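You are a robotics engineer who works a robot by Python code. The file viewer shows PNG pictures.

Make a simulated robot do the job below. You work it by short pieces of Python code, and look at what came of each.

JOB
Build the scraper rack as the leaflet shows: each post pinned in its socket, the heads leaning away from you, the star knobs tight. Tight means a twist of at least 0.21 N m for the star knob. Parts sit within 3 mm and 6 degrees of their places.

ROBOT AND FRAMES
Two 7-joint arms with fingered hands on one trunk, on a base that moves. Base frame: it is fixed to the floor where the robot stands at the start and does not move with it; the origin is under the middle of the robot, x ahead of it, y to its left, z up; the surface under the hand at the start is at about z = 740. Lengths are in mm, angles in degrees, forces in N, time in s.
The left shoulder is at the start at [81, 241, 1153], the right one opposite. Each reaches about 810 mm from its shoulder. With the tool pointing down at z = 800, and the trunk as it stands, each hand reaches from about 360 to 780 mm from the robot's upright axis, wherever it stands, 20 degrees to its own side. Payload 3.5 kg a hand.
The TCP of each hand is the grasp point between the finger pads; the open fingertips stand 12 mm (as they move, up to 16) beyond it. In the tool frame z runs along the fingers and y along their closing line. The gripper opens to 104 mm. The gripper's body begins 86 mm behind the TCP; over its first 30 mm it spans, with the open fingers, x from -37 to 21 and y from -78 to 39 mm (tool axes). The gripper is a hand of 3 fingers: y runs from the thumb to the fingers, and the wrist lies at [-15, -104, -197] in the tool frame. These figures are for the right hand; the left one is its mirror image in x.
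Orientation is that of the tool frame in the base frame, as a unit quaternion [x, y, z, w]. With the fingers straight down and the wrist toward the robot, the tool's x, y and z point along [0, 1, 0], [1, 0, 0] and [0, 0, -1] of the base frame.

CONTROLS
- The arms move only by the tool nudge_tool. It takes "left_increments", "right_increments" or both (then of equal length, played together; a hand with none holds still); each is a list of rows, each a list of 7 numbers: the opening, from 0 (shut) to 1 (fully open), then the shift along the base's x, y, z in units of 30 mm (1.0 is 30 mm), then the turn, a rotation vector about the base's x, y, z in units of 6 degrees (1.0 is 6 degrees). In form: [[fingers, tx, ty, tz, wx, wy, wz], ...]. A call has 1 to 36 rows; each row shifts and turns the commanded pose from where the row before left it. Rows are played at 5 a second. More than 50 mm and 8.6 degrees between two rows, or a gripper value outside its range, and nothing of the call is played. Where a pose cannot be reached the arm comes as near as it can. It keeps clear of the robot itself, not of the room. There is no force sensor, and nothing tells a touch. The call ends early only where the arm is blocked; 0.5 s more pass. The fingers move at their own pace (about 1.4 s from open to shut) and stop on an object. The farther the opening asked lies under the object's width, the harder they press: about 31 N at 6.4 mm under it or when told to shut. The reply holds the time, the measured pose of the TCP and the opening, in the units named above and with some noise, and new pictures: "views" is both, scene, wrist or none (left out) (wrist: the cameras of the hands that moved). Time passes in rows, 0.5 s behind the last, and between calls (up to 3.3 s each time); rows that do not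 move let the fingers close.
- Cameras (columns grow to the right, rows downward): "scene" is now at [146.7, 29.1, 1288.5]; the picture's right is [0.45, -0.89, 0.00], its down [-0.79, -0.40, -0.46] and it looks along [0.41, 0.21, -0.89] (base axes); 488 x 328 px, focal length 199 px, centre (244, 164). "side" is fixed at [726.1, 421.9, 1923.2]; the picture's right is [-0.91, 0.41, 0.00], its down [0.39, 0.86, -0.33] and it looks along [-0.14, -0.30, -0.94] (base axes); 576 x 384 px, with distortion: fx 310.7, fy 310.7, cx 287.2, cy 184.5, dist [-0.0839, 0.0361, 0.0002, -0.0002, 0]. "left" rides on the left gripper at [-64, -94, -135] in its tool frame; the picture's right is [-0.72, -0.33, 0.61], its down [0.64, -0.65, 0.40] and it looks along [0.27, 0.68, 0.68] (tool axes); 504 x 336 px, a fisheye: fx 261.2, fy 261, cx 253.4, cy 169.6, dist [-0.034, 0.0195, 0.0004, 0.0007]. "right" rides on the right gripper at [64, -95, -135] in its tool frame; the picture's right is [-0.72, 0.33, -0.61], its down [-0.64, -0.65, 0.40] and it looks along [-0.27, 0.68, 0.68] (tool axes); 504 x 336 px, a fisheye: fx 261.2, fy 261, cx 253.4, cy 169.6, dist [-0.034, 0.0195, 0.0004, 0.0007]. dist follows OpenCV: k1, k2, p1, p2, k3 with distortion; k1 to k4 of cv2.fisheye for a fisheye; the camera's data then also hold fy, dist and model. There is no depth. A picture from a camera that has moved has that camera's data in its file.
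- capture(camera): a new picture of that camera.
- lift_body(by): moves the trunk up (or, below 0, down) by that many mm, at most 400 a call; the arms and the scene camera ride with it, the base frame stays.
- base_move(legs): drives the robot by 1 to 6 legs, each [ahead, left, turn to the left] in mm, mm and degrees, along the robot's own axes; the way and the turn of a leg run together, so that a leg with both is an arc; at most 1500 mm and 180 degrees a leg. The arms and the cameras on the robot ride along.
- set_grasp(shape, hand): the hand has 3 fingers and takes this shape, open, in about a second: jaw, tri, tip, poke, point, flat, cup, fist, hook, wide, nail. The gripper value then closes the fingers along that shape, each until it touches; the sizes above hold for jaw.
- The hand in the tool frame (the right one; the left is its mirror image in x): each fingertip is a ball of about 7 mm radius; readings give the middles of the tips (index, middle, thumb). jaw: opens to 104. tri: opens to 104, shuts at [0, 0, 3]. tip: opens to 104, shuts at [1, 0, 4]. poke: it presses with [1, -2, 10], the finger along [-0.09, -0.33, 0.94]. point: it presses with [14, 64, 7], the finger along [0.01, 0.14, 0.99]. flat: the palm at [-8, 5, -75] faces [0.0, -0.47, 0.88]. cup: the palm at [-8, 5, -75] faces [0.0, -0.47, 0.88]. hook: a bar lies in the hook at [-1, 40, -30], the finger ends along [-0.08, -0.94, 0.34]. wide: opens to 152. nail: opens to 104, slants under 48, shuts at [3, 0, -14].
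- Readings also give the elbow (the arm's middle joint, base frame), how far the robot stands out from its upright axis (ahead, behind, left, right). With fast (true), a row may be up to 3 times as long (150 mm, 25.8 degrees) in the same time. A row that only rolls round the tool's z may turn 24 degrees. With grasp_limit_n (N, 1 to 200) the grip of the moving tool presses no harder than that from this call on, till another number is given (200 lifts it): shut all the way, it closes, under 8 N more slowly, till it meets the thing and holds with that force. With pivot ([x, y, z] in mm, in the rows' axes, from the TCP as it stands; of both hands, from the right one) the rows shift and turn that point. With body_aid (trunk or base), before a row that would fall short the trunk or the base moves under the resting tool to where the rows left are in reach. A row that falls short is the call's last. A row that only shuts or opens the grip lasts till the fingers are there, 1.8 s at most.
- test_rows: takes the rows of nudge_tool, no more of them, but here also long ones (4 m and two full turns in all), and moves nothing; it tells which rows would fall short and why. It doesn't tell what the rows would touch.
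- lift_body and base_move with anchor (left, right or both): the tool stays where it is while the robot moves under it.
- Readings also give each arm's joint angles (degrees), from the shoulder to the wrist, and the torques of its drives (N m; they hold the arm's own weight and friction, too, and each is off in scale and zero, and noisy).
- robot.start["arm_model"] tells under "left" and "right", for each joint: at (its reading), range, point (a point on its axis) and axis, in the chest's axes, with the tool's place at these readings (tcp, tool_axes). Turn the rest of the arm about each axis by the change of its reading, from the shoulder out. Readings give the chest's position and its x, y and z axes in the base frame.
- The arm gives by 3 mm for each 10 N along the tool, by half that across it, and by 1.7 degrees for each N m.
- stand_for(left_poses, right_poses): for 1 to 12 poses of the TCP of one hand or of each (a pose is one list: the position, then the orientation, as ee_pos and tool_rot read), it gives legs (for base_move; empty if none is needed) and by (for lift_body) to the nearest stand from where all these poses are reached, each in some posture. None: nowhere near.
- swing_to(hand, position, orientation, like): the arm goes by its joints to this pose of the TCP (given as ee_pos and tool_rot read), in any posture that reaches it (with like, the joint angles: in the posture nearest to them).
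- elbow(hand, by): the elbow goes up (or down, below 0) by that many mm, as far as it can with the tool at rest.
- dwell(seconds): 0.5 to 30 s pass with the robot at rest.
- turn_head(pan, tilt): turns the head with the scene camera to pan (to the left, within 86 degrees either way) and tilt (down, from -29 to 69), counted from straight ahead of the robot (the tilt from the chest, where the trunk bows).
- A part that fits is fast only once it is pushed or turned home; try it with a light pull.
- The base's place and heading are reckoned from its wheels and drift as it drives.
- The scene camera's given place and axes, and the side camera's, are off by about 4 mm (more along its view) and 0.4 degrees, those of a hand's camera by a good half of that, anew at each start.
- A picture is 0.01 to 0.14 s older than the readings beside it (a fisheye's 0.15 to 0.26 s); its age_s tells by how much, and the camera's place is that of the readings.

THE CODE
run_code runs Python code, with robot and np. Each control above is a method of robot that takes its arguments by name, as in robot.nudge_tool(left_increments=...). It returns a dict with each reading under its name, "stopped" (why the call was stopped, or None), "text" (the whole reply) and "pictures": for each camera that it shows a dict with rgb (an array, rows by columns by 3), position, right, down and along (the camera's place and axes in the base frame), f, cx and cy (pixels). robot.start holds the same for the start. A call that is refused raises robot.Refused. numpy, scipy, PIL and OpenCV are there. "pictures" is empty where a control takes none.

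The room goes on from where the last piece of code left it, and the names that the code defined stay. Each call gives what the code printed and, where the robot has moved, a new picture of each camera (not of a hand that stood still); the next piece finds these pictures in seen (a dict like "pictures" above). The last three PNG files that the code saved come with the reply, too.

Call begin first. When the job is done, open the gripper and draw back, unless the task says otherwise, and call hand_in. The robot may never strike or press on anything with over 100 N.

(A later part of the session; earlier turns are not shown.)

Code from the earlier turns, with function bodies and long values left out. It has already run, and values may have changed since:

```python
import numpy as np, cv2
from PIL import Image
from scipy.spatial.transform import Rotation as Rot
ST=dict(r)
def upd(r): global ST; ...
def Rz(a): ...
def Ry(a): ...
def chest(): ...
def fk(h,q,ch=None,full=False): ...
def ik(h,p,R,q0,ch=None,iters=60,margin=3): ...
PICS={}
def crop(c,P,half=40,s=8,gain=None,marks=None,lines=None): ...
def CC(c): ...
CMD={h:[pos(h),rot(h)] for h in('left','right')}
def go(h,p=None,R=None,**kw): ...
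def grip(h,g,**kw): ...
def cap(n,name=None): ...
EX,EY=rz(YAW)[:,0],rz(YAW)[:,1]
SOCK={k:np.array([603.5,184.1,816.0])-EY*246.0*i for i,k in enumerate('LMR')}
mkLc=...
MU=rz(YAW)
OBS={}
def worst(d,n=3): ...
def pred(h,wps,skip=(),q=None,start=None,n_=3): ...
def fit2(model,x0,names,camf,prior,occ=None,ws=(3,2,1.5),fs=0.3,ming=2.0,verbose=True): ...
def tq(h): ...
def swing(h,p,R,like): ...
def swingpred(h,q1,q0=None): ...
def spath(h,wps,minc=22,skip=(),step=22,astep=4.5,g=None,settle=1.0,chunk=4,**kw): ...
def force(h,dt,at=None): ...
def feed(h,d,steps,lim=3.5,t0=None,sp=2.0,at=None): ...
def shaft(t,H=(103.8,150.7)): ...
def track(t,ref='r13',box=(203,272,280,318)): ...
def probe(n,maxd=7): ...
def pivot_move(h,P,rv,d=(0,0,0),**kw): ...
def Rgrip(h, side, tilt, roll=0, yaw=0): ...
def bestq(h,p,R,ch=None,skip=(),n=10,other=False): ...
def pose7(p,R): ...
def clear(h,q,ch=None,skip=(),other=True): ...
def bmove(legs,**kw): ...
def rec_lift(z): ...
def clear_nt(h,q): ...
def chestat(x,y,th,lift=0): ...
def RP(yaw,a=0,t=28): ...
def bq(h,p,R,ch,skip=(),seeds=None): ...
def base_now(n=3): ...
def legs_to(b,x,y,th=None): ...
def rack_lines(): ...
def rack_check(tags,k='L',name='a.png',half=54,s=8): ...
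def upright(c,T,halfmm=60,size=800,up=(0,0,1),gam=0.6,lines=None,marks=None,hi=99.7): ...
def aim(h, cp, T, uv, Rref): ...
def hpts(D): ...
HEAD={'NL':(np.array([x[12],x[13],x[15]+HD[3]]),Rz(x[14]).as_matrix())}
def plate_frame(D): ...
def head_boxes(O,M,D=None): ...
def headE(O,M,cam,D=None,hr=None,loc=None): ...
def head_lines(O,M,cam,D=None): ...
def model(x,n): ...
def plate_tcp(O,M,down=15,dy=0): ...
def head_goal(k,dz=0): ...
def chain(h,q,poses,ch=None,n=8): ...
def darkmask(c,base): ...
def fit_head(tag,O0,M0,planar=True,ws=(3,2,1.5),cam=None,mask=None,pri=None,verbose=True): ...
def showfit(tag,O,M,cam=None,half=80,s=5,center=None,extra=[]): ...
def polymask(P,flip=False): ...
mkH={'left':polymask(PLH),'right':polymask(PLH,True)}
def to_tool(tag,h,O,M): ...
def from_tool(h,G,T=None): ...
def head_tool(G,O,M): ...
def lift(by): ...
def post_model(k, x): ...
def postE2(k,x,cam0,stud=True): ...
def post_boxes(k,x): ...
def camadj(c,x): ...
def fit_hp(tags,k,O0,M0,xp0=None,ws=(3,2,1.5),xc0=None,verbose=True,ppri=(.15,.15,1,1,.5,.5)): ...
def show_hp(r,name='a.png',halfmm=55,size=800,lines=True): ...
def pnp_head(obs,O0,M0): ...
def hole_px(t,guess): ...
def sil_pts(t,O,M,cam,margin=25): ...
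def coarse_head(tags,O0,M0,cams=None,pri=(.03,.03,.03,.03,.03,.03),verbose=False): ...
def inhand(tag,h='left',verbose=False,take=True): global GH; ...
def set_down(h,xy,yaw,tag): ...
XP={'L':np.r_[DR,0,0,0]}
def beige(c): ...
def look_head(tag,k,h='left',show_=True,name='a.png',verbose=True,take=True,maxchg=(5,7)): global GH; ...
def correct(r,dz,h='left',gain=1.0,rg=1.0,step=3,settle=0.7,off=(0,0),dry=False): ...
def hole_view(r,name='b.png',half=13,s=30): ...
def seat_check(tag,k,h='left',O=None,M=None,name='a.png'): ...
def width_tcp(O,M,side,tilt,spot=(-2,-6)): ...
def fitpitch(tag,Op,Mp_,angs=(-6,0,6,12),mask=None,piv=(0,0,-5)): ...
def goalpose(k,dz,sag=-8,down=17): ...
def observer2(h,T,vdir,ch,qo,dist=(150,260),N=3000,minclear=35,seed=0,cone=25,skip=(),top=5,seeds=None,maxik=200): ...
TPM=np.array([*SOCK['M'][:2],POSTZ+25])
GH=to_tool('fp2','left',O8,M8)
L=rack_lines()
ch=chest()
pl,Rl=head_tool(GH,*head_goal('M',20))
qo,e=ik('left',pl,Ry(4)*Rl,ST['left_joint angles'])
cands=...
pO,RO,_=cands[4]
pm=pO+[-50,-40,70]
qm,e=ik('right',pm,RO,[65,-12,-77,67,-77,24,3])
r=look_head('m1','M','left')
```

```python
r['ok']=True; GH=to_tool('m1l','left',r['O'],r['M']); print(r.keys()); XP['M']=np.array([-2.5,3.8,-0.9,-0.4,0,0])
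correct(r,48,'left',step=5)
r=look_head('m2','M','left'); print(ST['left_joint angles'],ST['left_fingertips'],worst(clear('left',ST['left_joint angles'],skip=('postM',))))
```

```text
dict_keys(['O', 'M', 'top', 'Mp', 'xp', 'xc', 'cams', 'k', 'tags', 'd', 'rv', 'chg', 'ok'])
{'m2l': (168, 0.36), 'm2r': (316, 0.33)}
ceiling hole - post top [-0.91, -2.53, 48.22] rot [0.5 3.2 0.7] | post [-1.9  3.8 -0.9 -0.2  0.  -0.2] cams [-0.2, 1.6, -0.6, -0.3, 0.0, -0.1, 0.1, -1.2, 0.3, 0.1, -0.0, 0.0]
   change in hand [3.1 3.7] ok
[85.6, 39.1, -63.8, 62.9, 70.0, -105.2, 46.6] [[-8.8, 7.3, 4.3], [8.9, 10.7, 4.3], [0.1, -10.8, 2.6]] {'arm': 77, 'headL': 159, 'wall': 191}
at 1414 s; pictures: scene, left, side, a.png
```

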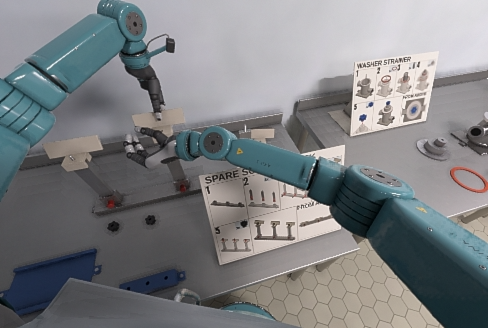

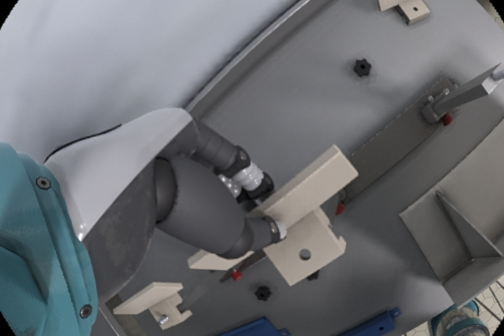

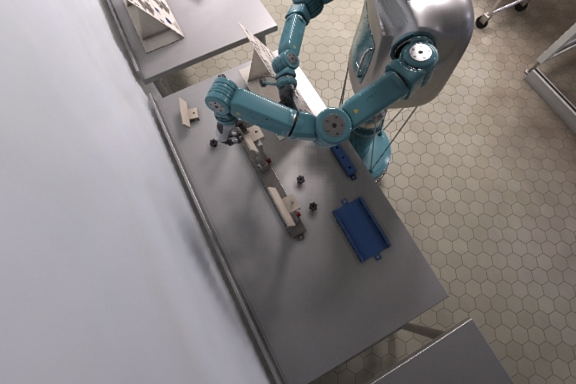

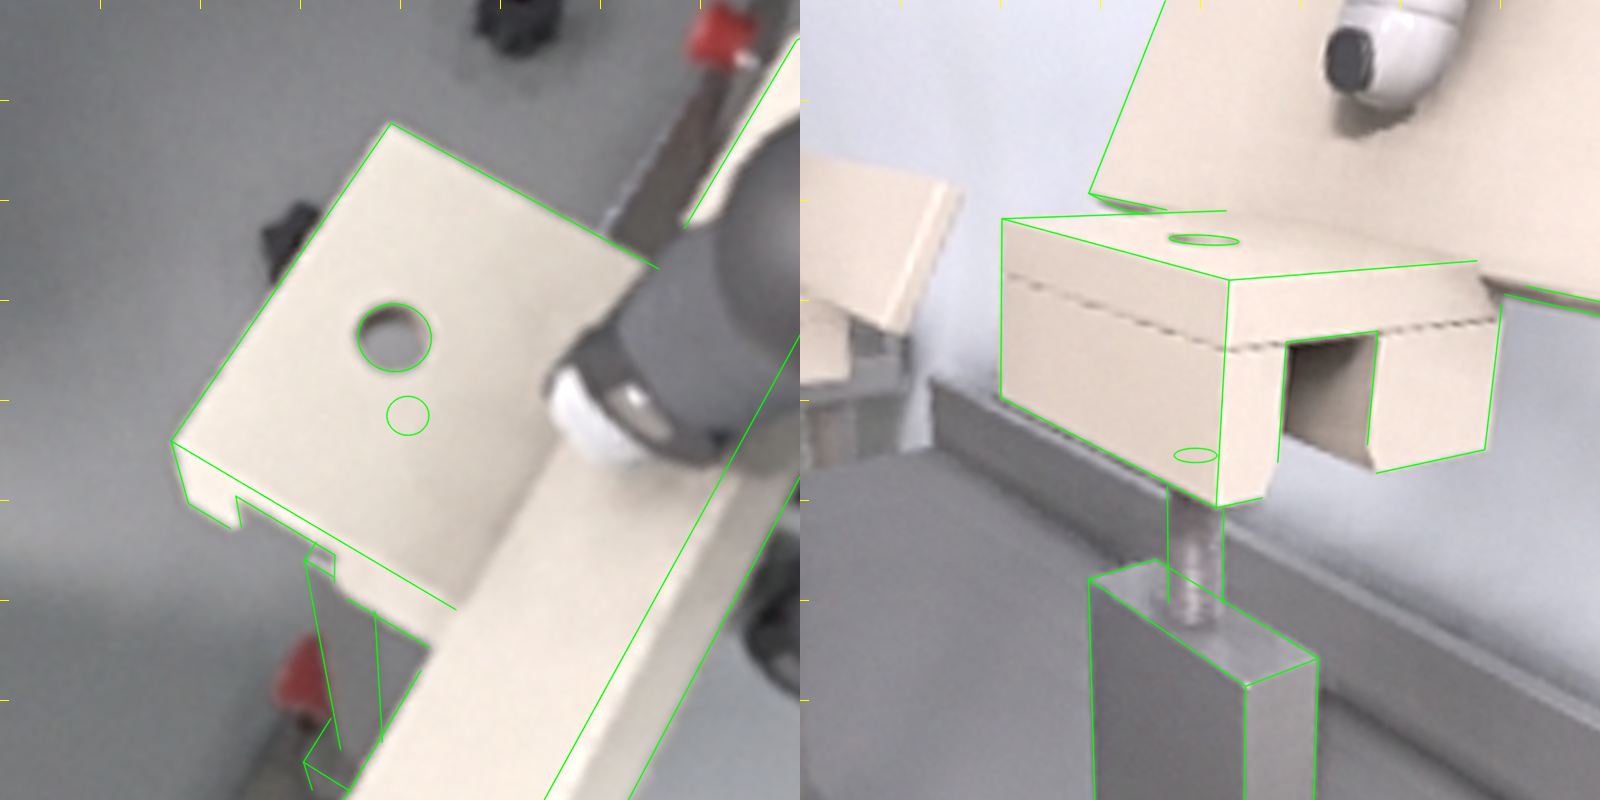

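```python
XP['M']=np.array([-2.1,3.8,-0.9,-0.3,0,0])
correct(r,36,'left',gain=0.8,rg=0.6); r=look_head('m3','M','left',show_=False)
if r['ok']:
    correct(r,28.5,'left',gain=0.8,rg=0.5); r=look_head('m4','M','left')
    hole_view(r)
```

```text
{'m3l': (164, 0.47), 'm3r': (303, 0.35)}
ceiling hole - post top [0.41, 0.83, 37.44] rot [-0.7  2.3  0.8] | post [-2.   3.8 -0.8 -0.3  0.   0. ] cams [-0.6, 1.1, -0.1, -0.0, 0.0, -0.0, 0.3, -0.6, -0.1, 0.2, 0.0, -0.0]
   change in hand [0.6 1. ] ok
{'m4l': (171, 0.37), 'm4r': (287, 0.27)}
ceiling hole - post top [-1.22, -0.06, 28.81] rot [1.1 2.6 0.4] | post [-2.2  3.8 -0.9 -0.2  0.  -0.1] cams [0.3, 1.2, -0.3, 0.0, -0.1, -0.0, -0.2, -0.9, 0.1, -0.0, 0.0, 0.0]
   change in hand [0.9 2.2] ok
crop origin 291 242 s 30
crop origin 291 242 s 30
at 1418 s; pictures: scene, left, side, a.png, b.png
```

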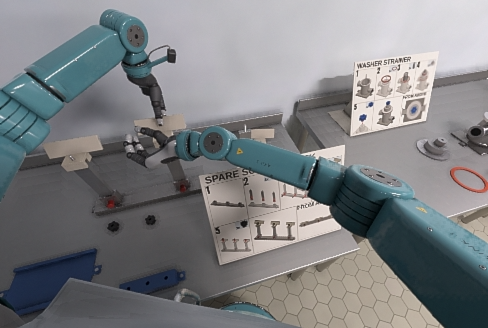

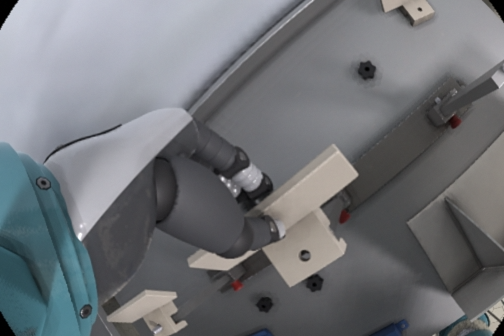

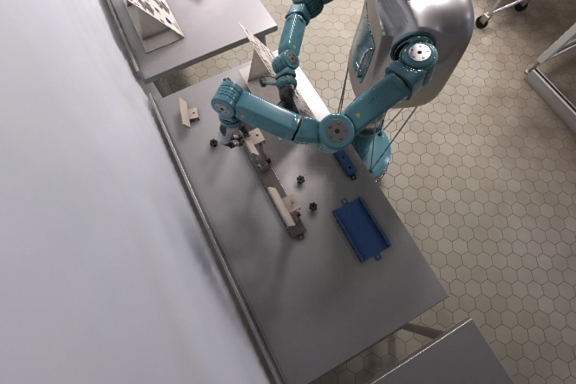

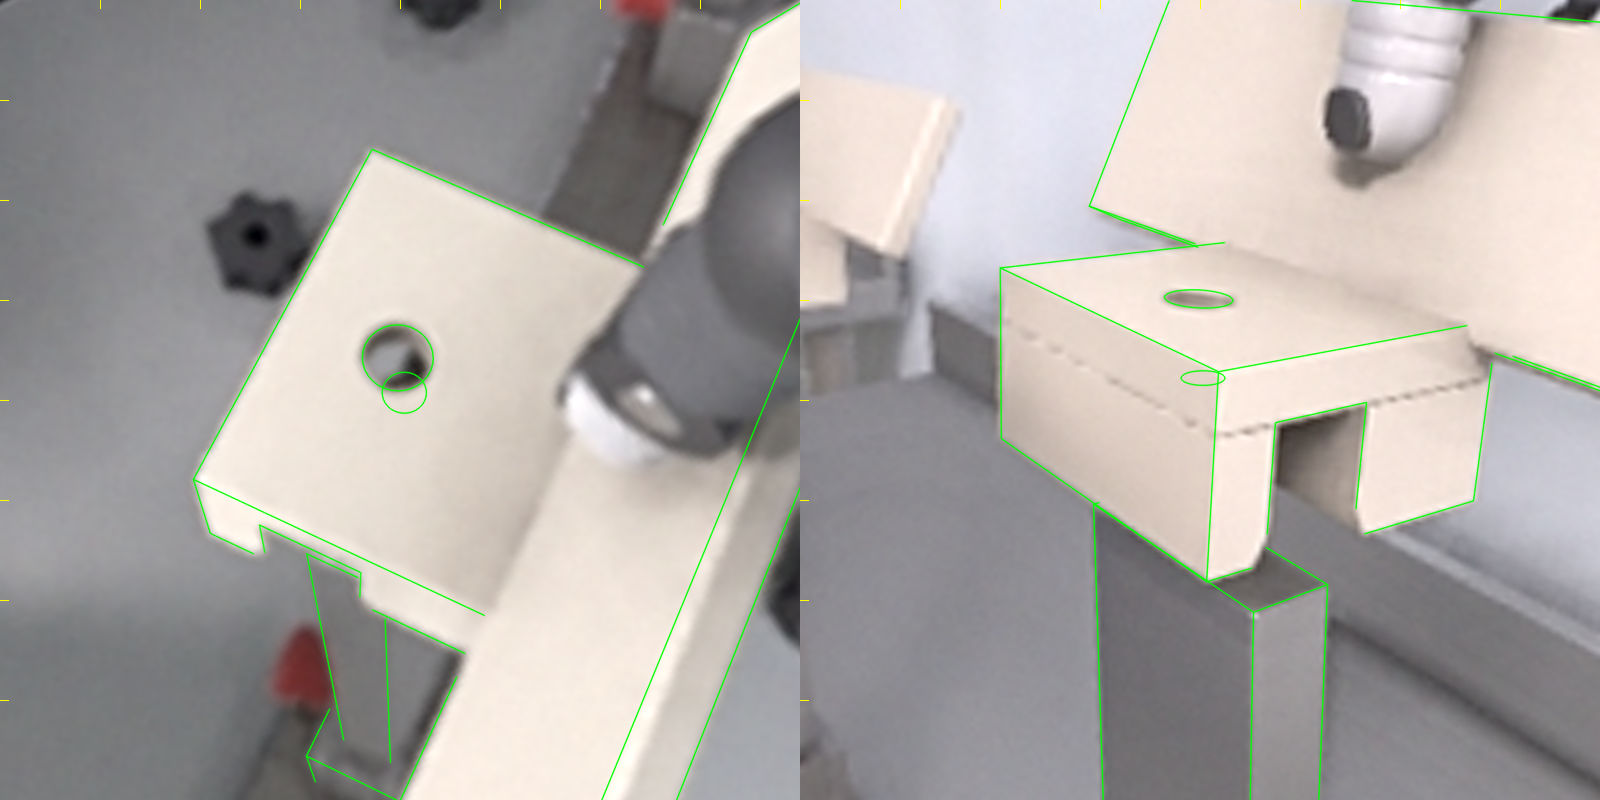

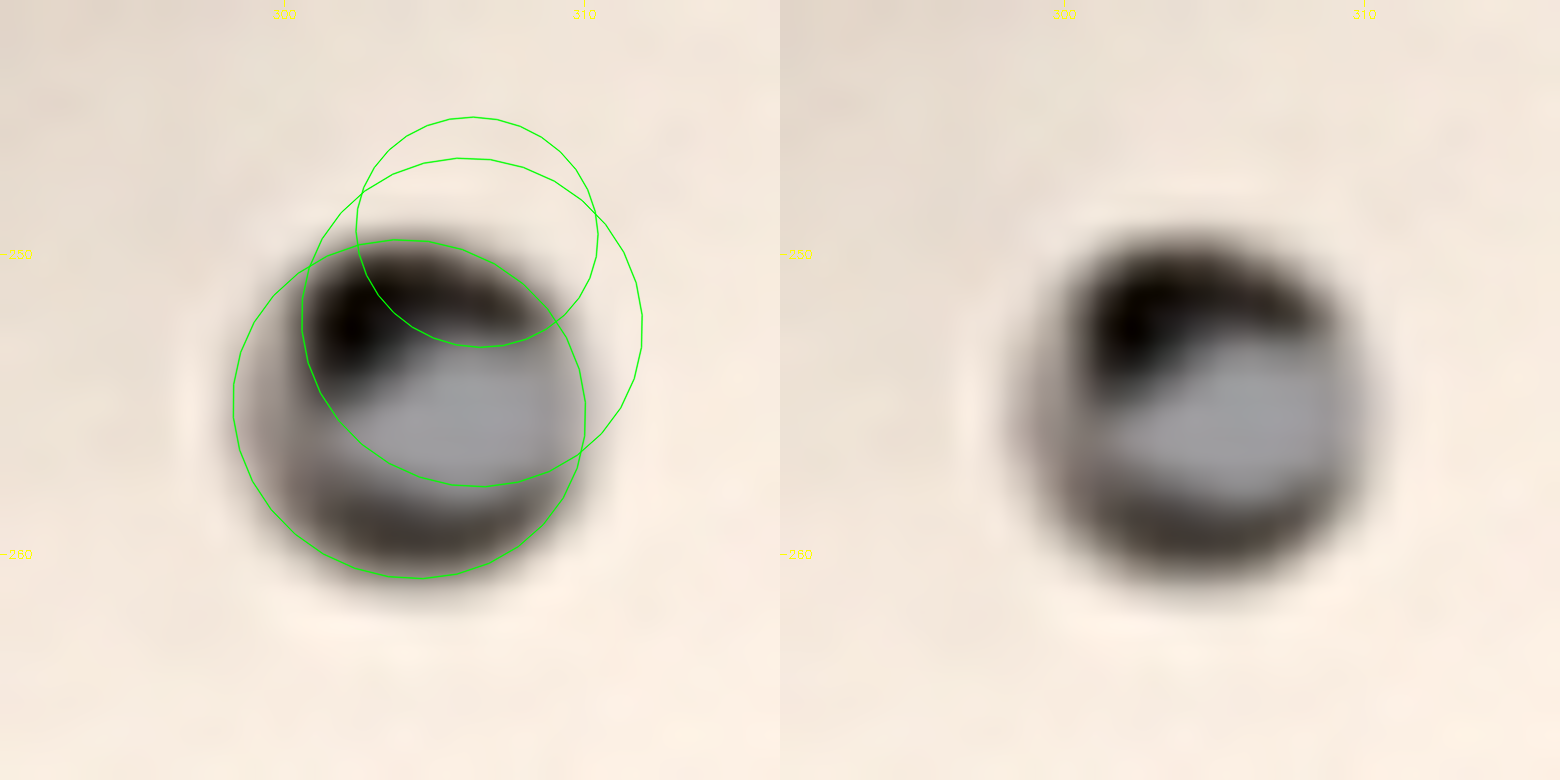

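```python
correct(r,26.5,'left',gain=0.8,rg=0.5); r=look_head('m5','M','left',show_=False)
if r['ok'] and np.hypot(*r['d'][:2])<1.3:
    t0=tq('left'); correct(r,20.5,'left',gain=0.7,rg=0.3,step=2); print(force('left',tq('left')-t0)); r=look_head('m6','M','left')
else: show_hp(r,'a.png')
hole_view(r)
```

```text
{'m5l': (185, 0.39), 'm5r': (269, 0.25)}
ceiling hole - post top [-1.04, -0.66, 26.83] rot [-0.2  1.6  0.8] | post [-2.   3.8 -0.8 -0.3 -0.3 -0. ] cams [0.1, 0.9, -1.1, -0.0, 0.1, -0.0, -0.1, -0.6, 0.1, 0.0, -0.0, 0.0]
   change in hand [1.6 1.1] ok
[-0.1 -0.   0.3]
{'m6l': (180, 0.41), 'm6r': (266, 0.23)}
ceiling hole - post top [0.72, -0.89, 18.24] rot [-0.3 -0.6  0.4] | post [-2.1  3.7 -0.9 -0.3 -0.1  0. ] cams [-0.1, 1.4, 0.0, -0.0, 0.0, -0.0, 0.1, -0.4, 0.0, 0.0, -0.0, 0.0]
   change in hand [0.5 1.6] ok
crop origin 292 241 s 30
crop origin 292 241 s 30
at 1422 s; pictures: scene, left, side, a.png, b.png
```

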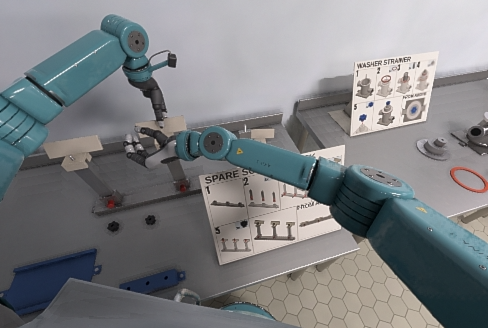

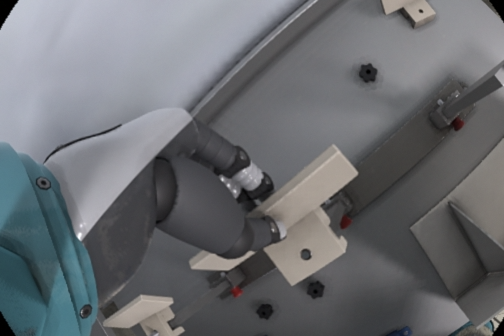

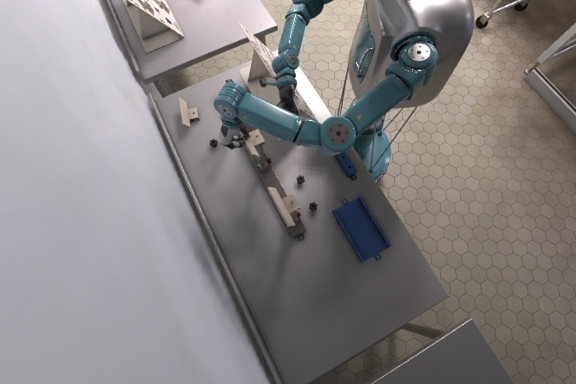

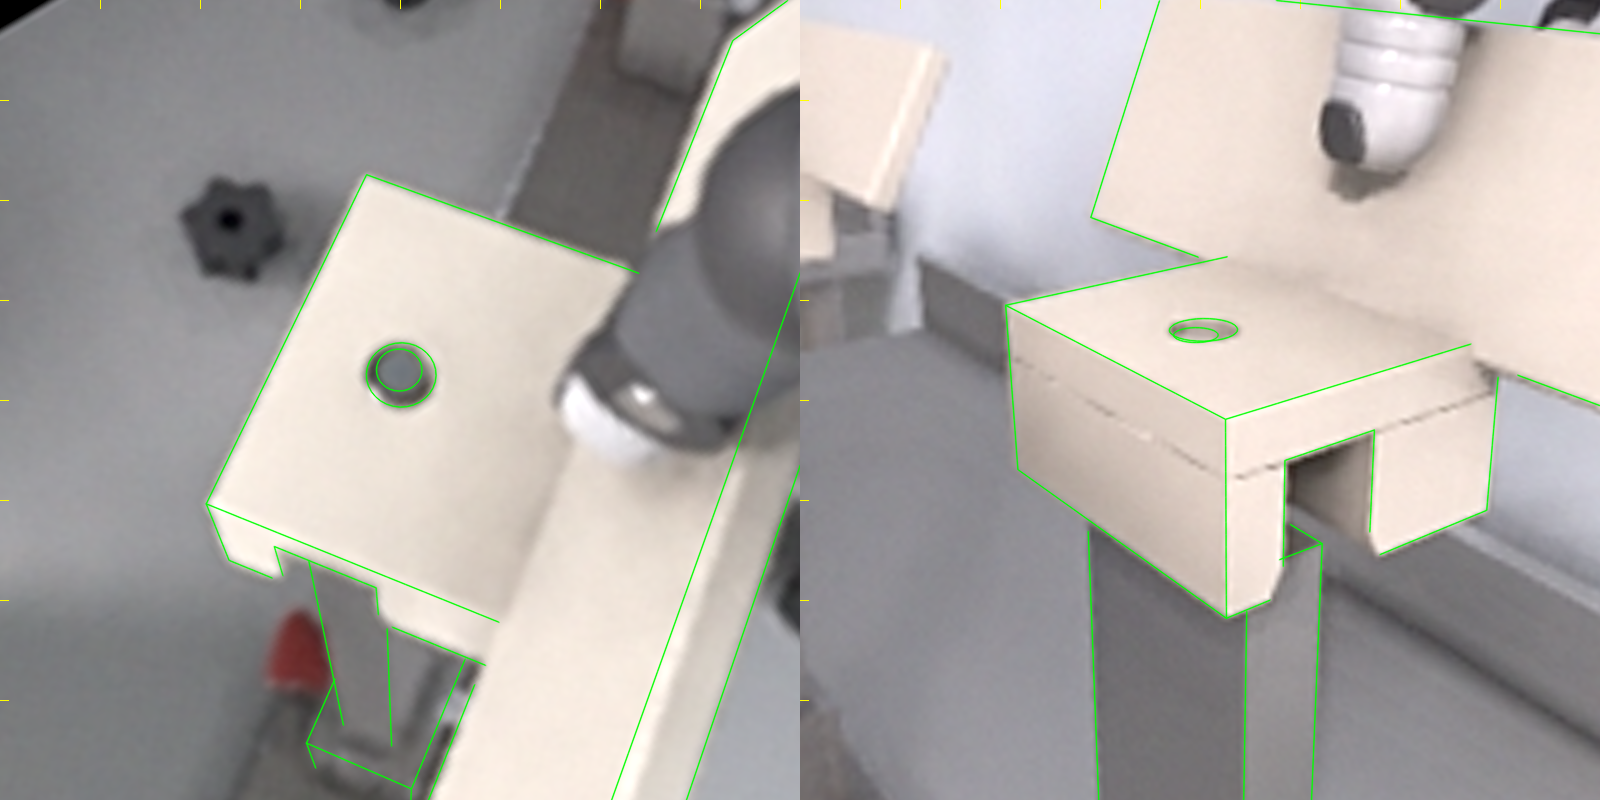

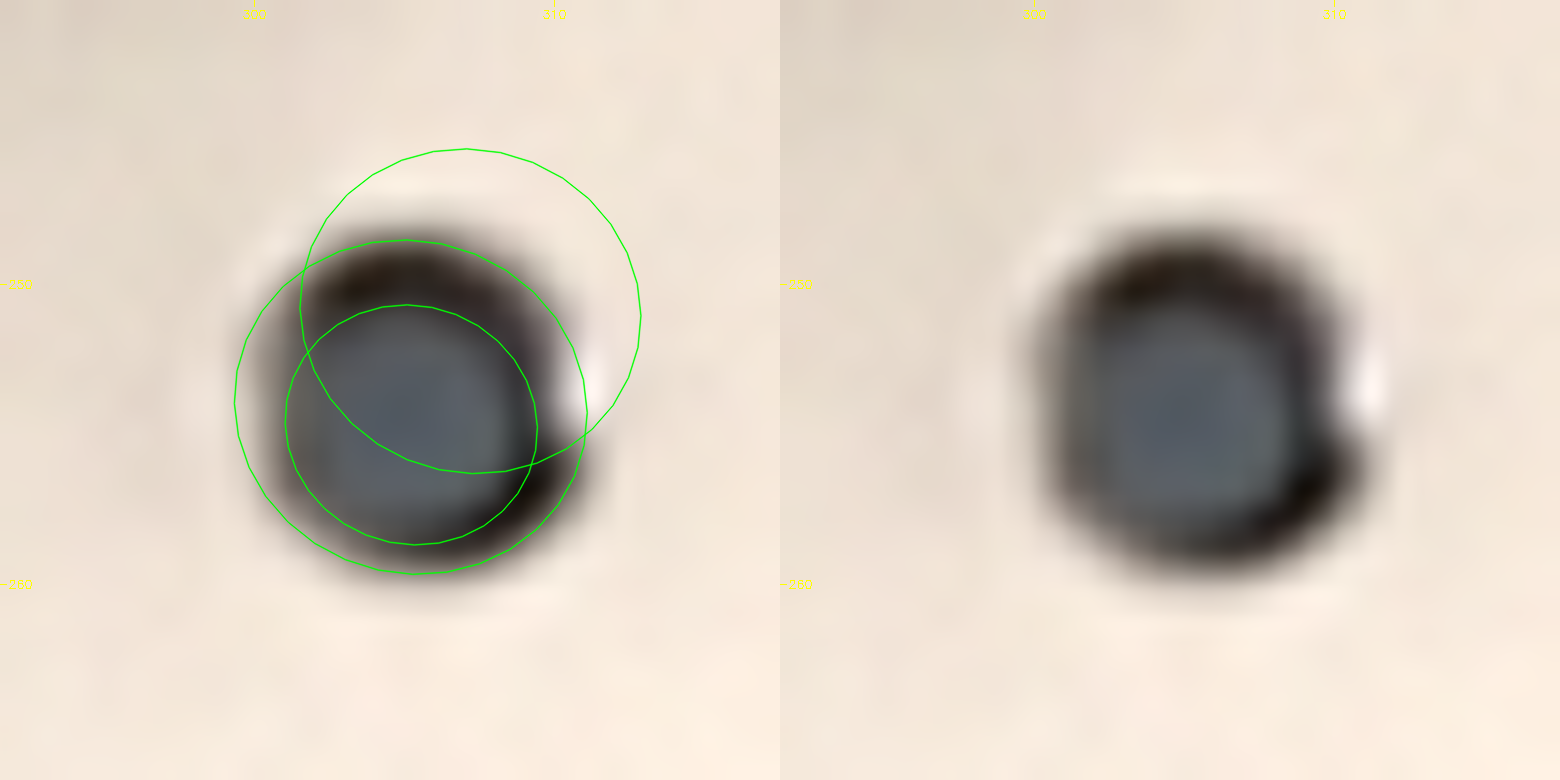

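```python
t0=tq('left')
for i,dz in enumerate((12,6,0.5)):
    correct(r,dz,'left',gain=0.5,rg=0.4,step=2); F=force('left',tq('left')-t0); print(F); r=look_head('m7%d'%i,'M','left',show_=(i==2))
    if not r['ok'] or abs(r['d'][2]-dz)>3 or np.linalg.norm(F)>4: show_hp(r,'a.png'); break
```

```text
[-0.1  0.1 -0.3]
{'m70l': (173, 0.5), 'm70r': (271, 0.26)}
ceiling hole - post top [0.22, 0.36, 11.49] rot [-1.5 -3.2 -0.2] | post [-1.1  3.8 -0.8 -0.2  0.2 -0. ] cams [-0.4, 1.2, -1.5, -0.0, 0.0, -0.0, 0.1, -0.7, 0.1, 0.0, -0.0, -0.0]
   change in hand [3.  2.8] ok
[ 0.1 -0.1 -0.4]
{'m71l': (181, 0.54), 'm71r': (250, 0.29)}
ceiling hole - post top [0.42, -0.78, 4.92] rot [-0.6  0.8  0.9] | post [-1.9  3.7 -0.2 -0.3 -0.2  0. ] cams [-0.6, 1.2, -1.9, -0.0, 0.3, -0.0, 0.2, -0.3, -0.1, 0.0, -0.0, 0.0]
   change in hand [2.2 3. ] ok
[ 0.2  0.1 -0.3]
{'m72l': (175, 0.52), 'm72r': (261, 0.3)}
ceiling hole - post top [0.28, 0.77, 1.26] rot [-0.5 -1.8 -0.4] | post [-1.9  3.8 -0.9 -0.3 -0.4  0. ] cams [0.1, 2.1, -0.3, -0.0, 0.1, -0.0, -0.1, -0.6, 0.5, 0.0, -0.0, 0.0]
   change in hand [2.2 2.6] ok
at 1428 s; pictures: scene, left, side, a.png
```

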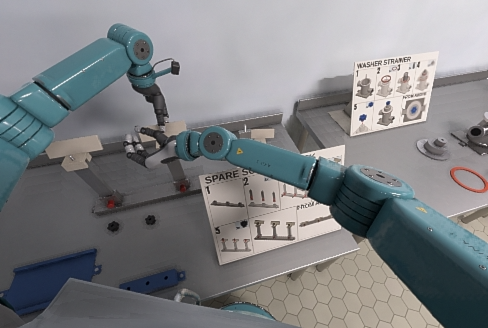

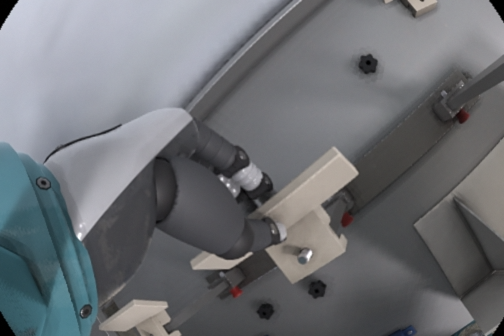

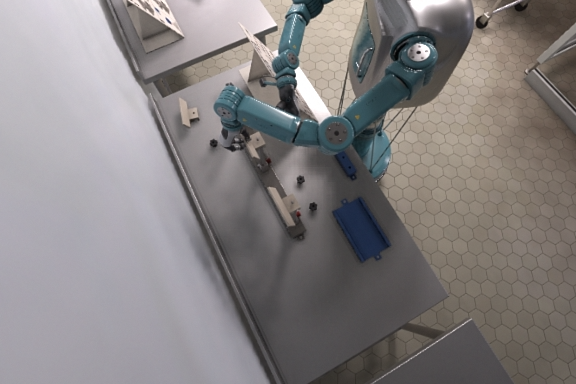

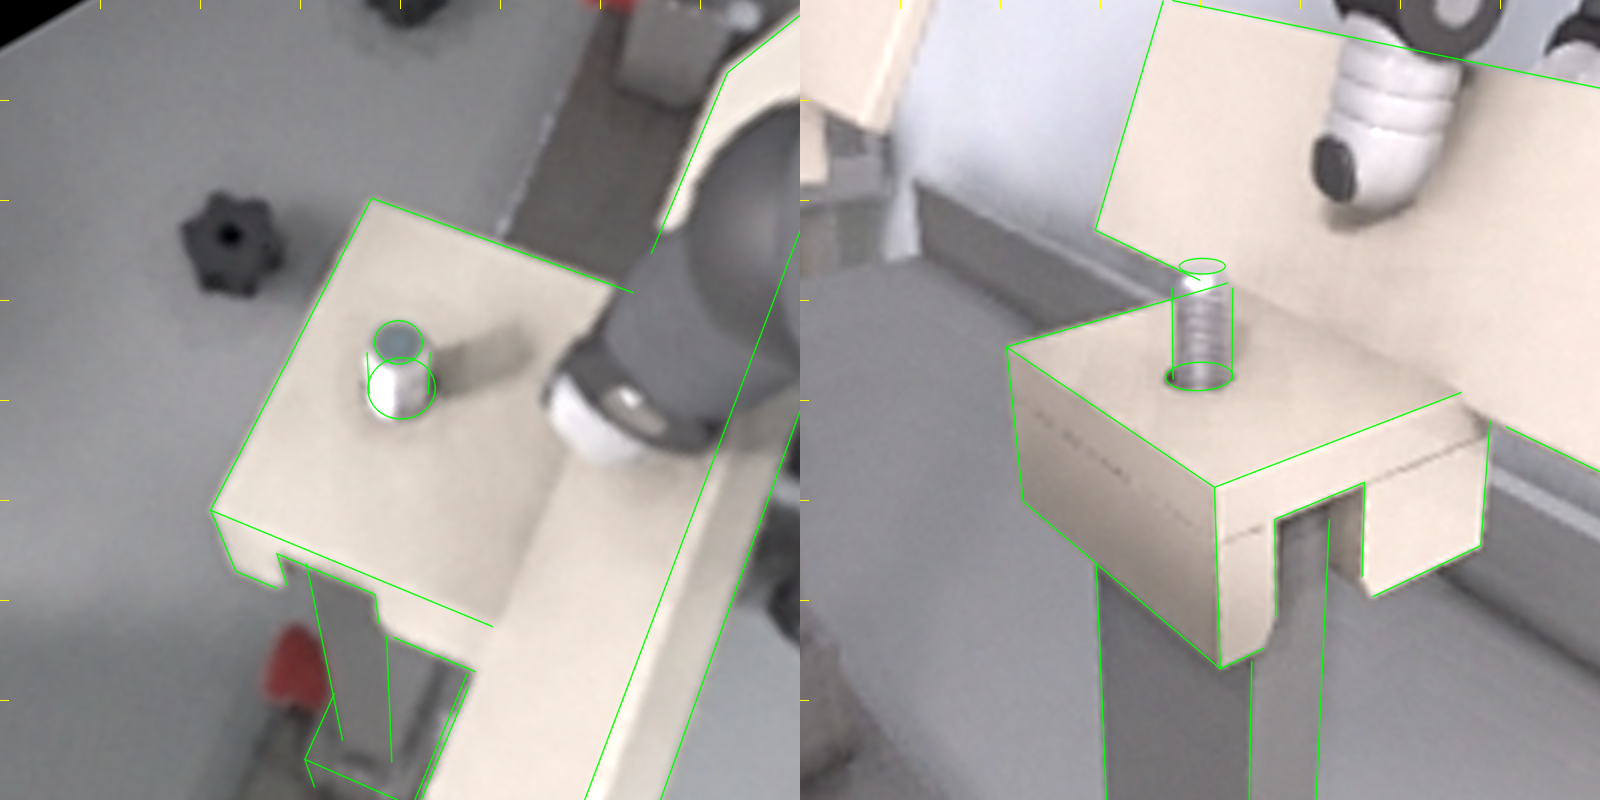

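```python
t0=tq('left'); feed('left',[0,0,-1],[1.2,1.0],t0=t0,lim=3,sp=1)
r=look_head('m8','M','left',show_=False)
grip('left',0.16); grip('left',0.24)
go('left',CMD['left'][0]-CMD['left'][1].apply([0,0,45]),step=6)
r=seat_check('m9','M','left')
OBS['headM']=(np.array([*SOCK['M'][:2],1000])+17*EX,MU,(34,69,34))
```

```text
1.2 F [-0.1 -0.1  0.5] [0.0, 0.03, 0.0] [ 1.   0.6 -0.7]
2.2 F [ 0.2 -0.4  0.2] [0.01, -0.07, -0.02] [ 0.   0.8 -0.1]
{'m8l': (177, 0.42), 'm8r': (256, 0.29)}
ceiling hole - post top [0.18, 0.24, 1.27] rot [-0.5  2.8 -0.3] | post [-2.3  3.8 -0.9 -0.2 -1.2 -0. ] cams [-0.0, 1.0, -0.2, -0.0, 0.1, -0.0, 0.1, -0.8, 0.2, 0.1, -0.0, 0.0]
   change in hand [3.  4.4] ok
left width 16.1 tips [[-8.8, 14.6, 3.3], [8.3, 15.6, 4.5], [0.2, -15.8, 2.3]]
left width 23.0 tips [[-7.8, 19.5, 4.2], [7.9, 18.9, 3.8], [0.2, -19.8, 3.1]]
{'m9l': (129, 0.43), 'm9r': (262, 0.26)}
ceiling hole - post top [0.49, 0.33, 0.94] rot [-0.4  3.8  0. ] | post [-1.6  3.8 -0.9 -0.2  0.9 -0.5] cams [-1.3, 1.3, -0.7, -0.0, -0.0, -0.0, 0.2, -0.9, 0.2, 0.0, -0.0, -0.0]
at 1436 s; pictures: scene, left, side, a.png
```

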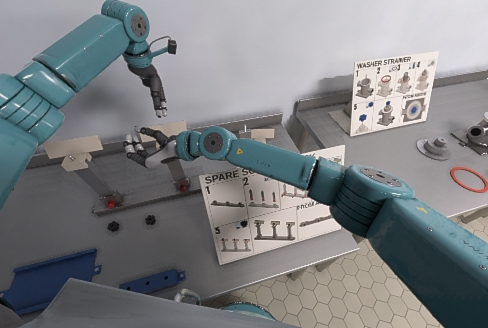

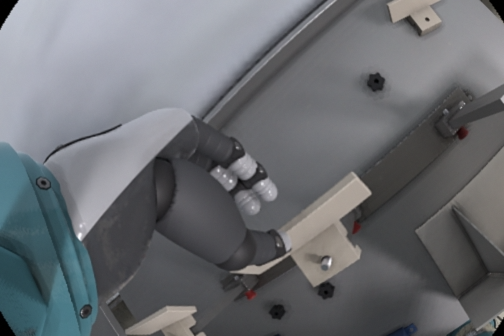

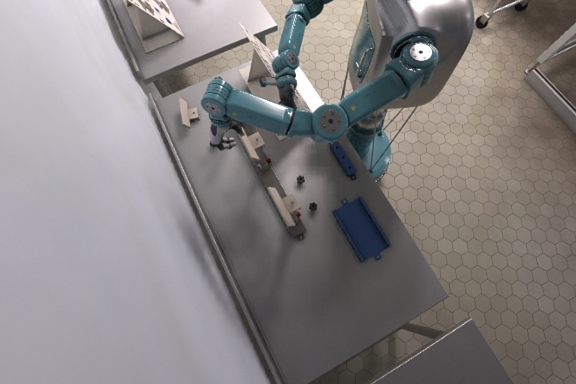

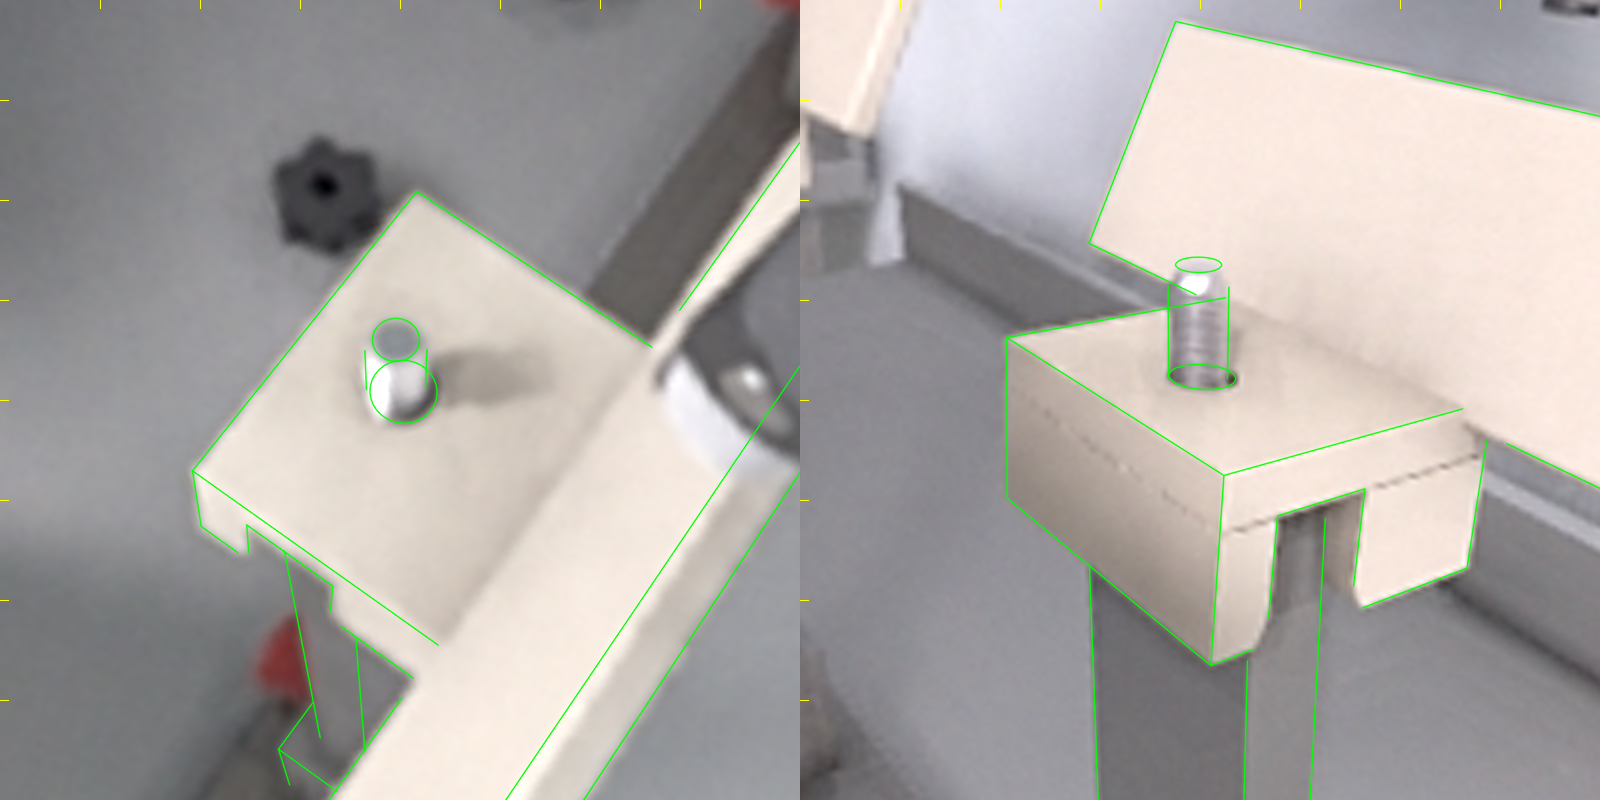

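```python
spath('left',[(CMD['left'][0]+[-10,15,50],CMD['left'][1]),(np.array([560,120,1150.]),Ry(-25)*CMD['left'][1])],minc=12,step=20)
spath('right',[(pm,RO)],minc=30,step=20)
c=cap('right','hr2'); 
# right head from the last left picture
PICS['m9l']['mask']=mkLc|mkH['left']
OR0=np.array([797,-413,766.]); Image.fromarray(crop(CC(PICS['m72l']),OR0,half=40,s=10,lines=head_lines(OR0,MU,PICS['m72l']['position']))).save('a.png')
pR,RR_=plate_tcp(OR0,MU,down=17); print(pR)
for st in [(55,-400,60),(55,-350,50),(55,-330,60),(55,-400,45),(55,-300,45),(55,-450,70),(55,-350,70),(55,-300,60),(55,-250,50)]:
    for lf in (-30,0,40):
        ch=chestat(*st,lf); print(st,lf,bq('right',pR,RR_,ch,skip=('hR',),seeds=[[60,78,-70,49,91,-63,31],[80,60,-90,49,80,-70,40]]))
```

```text
left clear {'headM': 47, 'arm': 53, 'postM': 83} q [80.8, 91.9, -53.2, 121.1, 76.1, -92.7, 53.0]
right clear {'leaf': 92, 'headM': 118, 'arm': 132} q [95.1, 1.5, -101.1, 92.7, -71.7, 0.6, 32.5]
crop origin 380 -41 s 10
[ 834.7 -410.7  786.5]
(55, -400, 60) -30 (43, [59, 86, -70, 63, 90, -59, 35], {'back': 18, 'leaf': 42})
(55, -400, 60) 0 (43, [57, 81, -71, 56, 90, -56, 33], {'back': 18, 'wall': 48})
(55, -400, 60) 40 (43, [54, 73, -72, 46, 92, -53, 29], {'back': 18, 'wall': 48})
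(55, -350, 50) -30 (43, [68, 74, -69, 58, 82, -64, 31], {'back': 18, 'leaf': 21})
(55, -350, 50) 0 (43, [65, 69, -70, 50, 82, -61, 28], {'back': 18, 'leaf': 39})
(55, -350, 50) 40 (43, [63, 60, -71, 35, 85, -57, 21], {'back': 18, 'wall': 48})
(55, -330, 60) -30 (43, [52, 93, -72, 62, 102, -52, 25], {'back': 18, 'wall': 48})
(55, -330, 60) 0 (43, [49, 87, -72, 56, 102, -50, 23], {'back': 18, 'wall': 48})
(55, -330, 60) 40 (43, [46, 79, -73, 45, 104, -48, 19], {'back': 18, 'wall': 48})
(55, -400, 45) -30 (43, [84, 60, -86, 50, 83, -65, 34], {'back': 18, 'leaf': 21})
(55, -400, 45) 0 (43, [73, 52, -70, 39, 74, -65, 29], {'back': 18, 'leaf': 27})
(55, -400, 45) 40 None
(55, -300, 45) -30 (43, [80, 71, -85, 53, 88, -62, 25], {'back': 18, 'leaf': 26})
(55, -300, 45) 0 (43, [67, 65, -69, 44, 82, -62, 21], {'back': 18, 'leaf': 34})
(55, -300, 45) 40 (41, [66, 54, -69, 25, 85, -58, 11], {'back': 18, 'wall': 48})
(55, -450, 70) -30 (43, [51, 95, -74, 64, 102, -50, 36], {'back': 18, 'wall': 48})
(55, -450, 70) 0 (43, [47, 90, -73, 59, 102, -49, 35], {'back': 18, 'wall': 48})
(55, -450, 70) 40 (43, [44, 82, -74, 49, 103, -46, 32], {'back': 18, 'wall': 48})
(55, -350, 70) -30 (43, [47, 102, -88, 62, 126, -41, 15], {'back': 18, 'wall': 48})
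(55, -350, 70) 0 (43, [43, 97, -87, 57, 128, -39, 14], {'back': 18, 'wall': 48})
(55, -350, 70) 40 (43, [36, 89, -85, 48, 132, -37, 11], {'back': 18, 'wall': 48})
(55, -300, 60) -30 (43, [49, 95, -74, 60, 109, -49, 19], {'back': 18, 'wall': 48})
(55, -300, 60) 0 (43, [46, 89, -73, 54, 109, -48, 18], {'back': 18, 'wall': 48})
(55, -300, 60) 40 (43, [43, 81, -73, 44, 110, -46, 14], {'back': 18, 'wall': 48})
(55, -250, 50) -30 (43, [60, 83, -68, 54, 94, -59, 17], {'back': 18, 'leaf': 33})
(55, -250, 50) 0 (43, [58, 77, -69, 46, 95, -56, 14], {'back': 18, 'leaf': 48})
(55, -250, 50) 40 (43, [56, 67, -69, 31, 97, -54, 6], {'back': 18, 'wall': 48})
at 1445 s; pictures: scene, right, left, side, a.png
```

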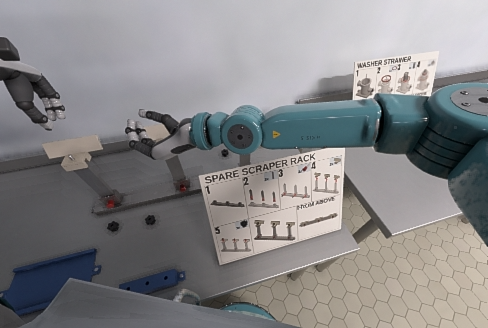

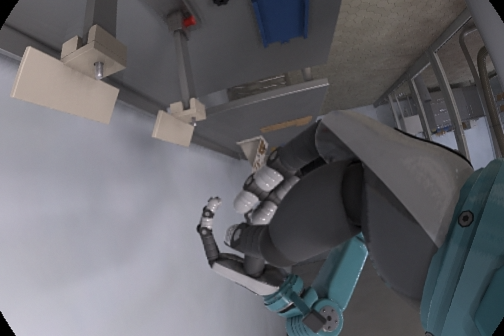

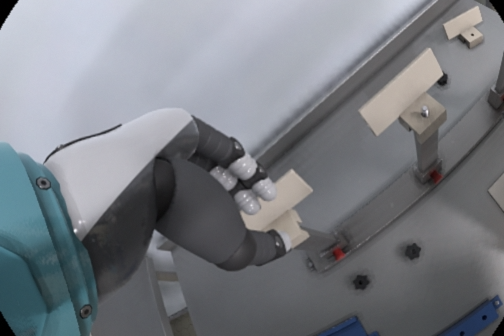

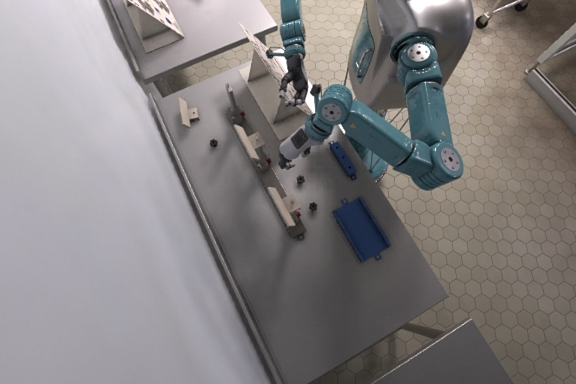

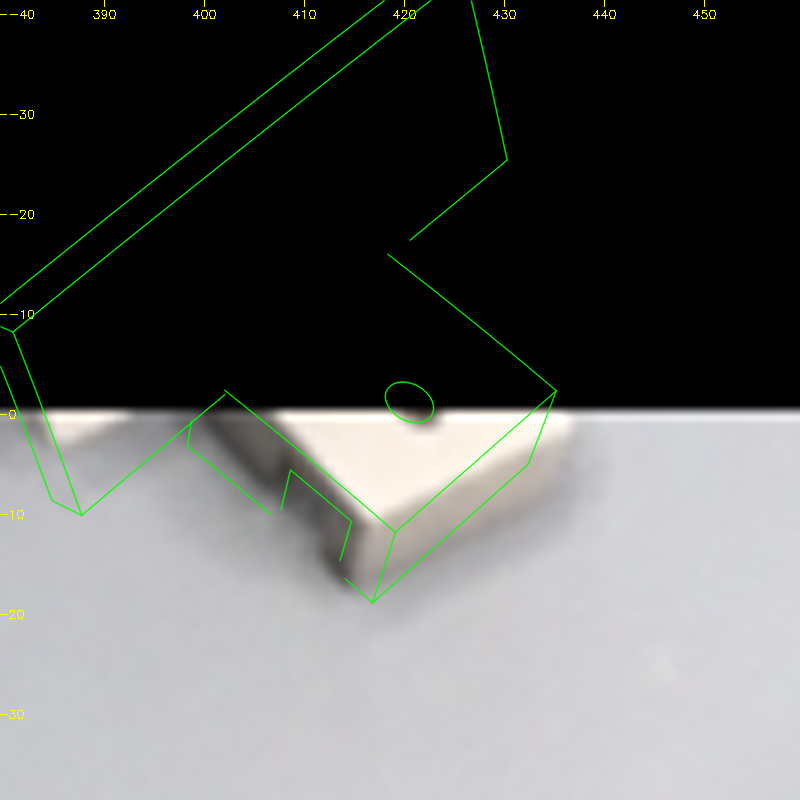

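```python
res=[]
for yw in (-15,-10,-5,0):
    PICS['fp7']['mask']=mkLc|mkH['left']
    O_,M_=coarse_head(['fp7'],OR0,Rz(yw).as_matrix(),pri=(.03,.03,1,10,10,.03)); O_,M_=fit_head('fp7',O_,M_,planar=True,verbose=False,ws=(2,1.5)); res.append((len(fit2.obs['fp7']),O_,M_)); print(yw,res[-1][0],O_,Rot.from_matrix(M_).as_rotvec(degrees=True))
_,OR1,MR1=max(res,key=lambda a:a[0]); O_,M_=fit_head('fp7',OR1,MR1,planar=True,verbose=False,ws=(1.5,))
bk=OBS['back']; Lb=[[bk[0]+bk[1]@[-8,y,z] for y in np.linspace(-640,0,20)] for z in(-30,35)]
c=CC(PICS['fp7']); im=crop(c,OR1+[20,40,0],half=70,s=7,lines=head_lines(OR1,MR1,c['position'])+Lb); Image.fromarray(im).save('a.png')
```

```text
-15 93 [ 801.1 -421.   752.8] [-0.  -0.  -9.6]
-10 93 [ 801.2 -421.1  752.6] [-0.  -0.  -9.6]
-5 93 [ 801.2 -421.1  752.6] [-0.  -0.  -9.6]
0 93 [ 801.2 -421.1  752.6] [-0.  -0.  -9.6]
crop origin 337 -22 s 7
at 1445 s; pictures: a.png
```

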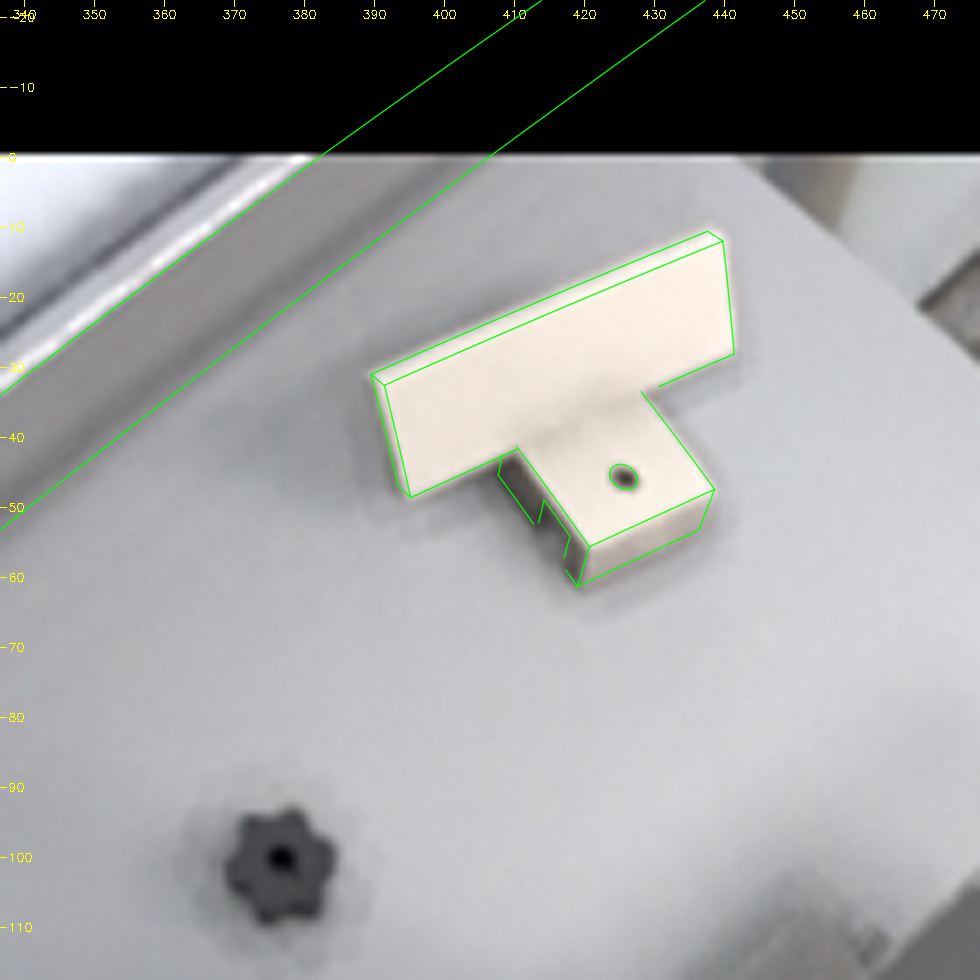

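```python
OR1=np.array([795.8,-413,766.]); MR1=Rz(-9.6).as_matrix(); HEAD['R']=(OR1,MR1); OBS['hR']=(OR1+MR1@[17,0,9],MR1,(38,72,36))
pR,RR_=plate_tcp(OR1,MR1,down=17); print(pR)
STD=(55,-380,62)
for lf in (0,15): print(bq('right',pR,RR_,chestat(*STD,lf),skip=('hR',),seeds=[[60,78,-70,49,91,-63,31]]))
ch90=chestat(*STD,90); pc=np.array([660,-470,1140.]); qc,e=ik('right',pc,RR_,[80,90,-60,100,91,-90,60],ch90); print(qc.round(),e,worst(clear('right',qc,ch90,other=False)))
print('swing',swingpred('right',qc)); Pn,Mn=fk('right',qc)[:2]; print(Pn)
b=ST['robot x, y, heading']
for x,y,th in [b,(45,-270,-22),(55,-380,-22),(55,-380,0),(55,-380,20),(55,-380,40),STD]:
    ch=chestat(x,y,th,90); print(x,y,th,worst(clear('right',qc,ch,other=False),2),worst(clear('left',ST['left_joint angles'],ch,other=False),2))
for t in np.linspace(0,1,6): print(fk('right',np.array(ST['right_joint angles'])*(1-t)+qc*t)[0])
```

```text
[ 833.1 -419.3  786.5]
(47, [51, 87, -73, 60, 95, -52, 46], {'back': 22, 'wall': 52})
(47, [50, 85, -73, 57, 95, -51, 45], {'back': 22, 'wall': 52})
[ 81. 123. -61. 113.  92. -96.  63.] 0.005948458013800713 {'postR': 176, 'leaf': 199, 'nbleaf': 223}
swing {'leaf': 103, 'arm': 132, 'headM': 134}
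[   5.  -771.4 1141.6]
33.2 -159.8 -22.0 {'nbR': 370, 'table': 440} {'headL': 96, 'postL': 122}
45 -270 -22 {'nbR': 367, 'table': 434} {'headM': 96, 'postM': 129}
55 -380 -22 {'nbR': 365, 'table': 429} {'headM': 95, 'postM': 117}
55 -380 0 {'nbR': 306, 'nbleaf': 339} {'headL': 162, 'headM': 184}
55 -380 20 {'nbleaf': 142, 'leaf': 295} {'headL': 314, 'postL': 333}
55 -380 40 {'nbleaf': 109, 'leaf': 180} {'table': 426, 'pins': 431}
55 -380 62 {'postR': 176, 'leaf': 199} {'table': 559, 'pins': 575}
[ 512.3  -61.  1156.5]
[ 619.1 -320.7 1222.3]
[ 583.9 -624.3 1208.2]
[ 403.8 -828.2 1151.6]
[ 179.6 -864.9 1117.1]
[   5.  -771.4 1141.6]
at 1445 s; pictures: none, as the robot has not moved
```

```python
q0=np.array(ST['right_joint angles'])
for t in (0.34,0.67,1.0):
    q=q0*(1-t)+qc*t; P,Mq=fk('right',q)[:2]; swing('right',P,Rot.from_matrix(Mq),q)
upd(robot.set_grasp(shape='tri',hand='right')); grip('right',0.28)
b=ST['robot x, y, heading']; L=legs_to(b,52,-380,62); print(L)
```

```text
Traceback (most recent call last):
  File "code261", line 3, in <module>
    q=q0*(1-t)+qc*t; P,Mq=fk('right',q)[:2]; swing('right',P,Rot.from_matrix(Mq),q)
                                                             ~~~~~~~~~~~~~~~^^^^
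ValueError: setting an array element with a sequence.
at 1445 s; pictures: none, as the robot has not moved
```

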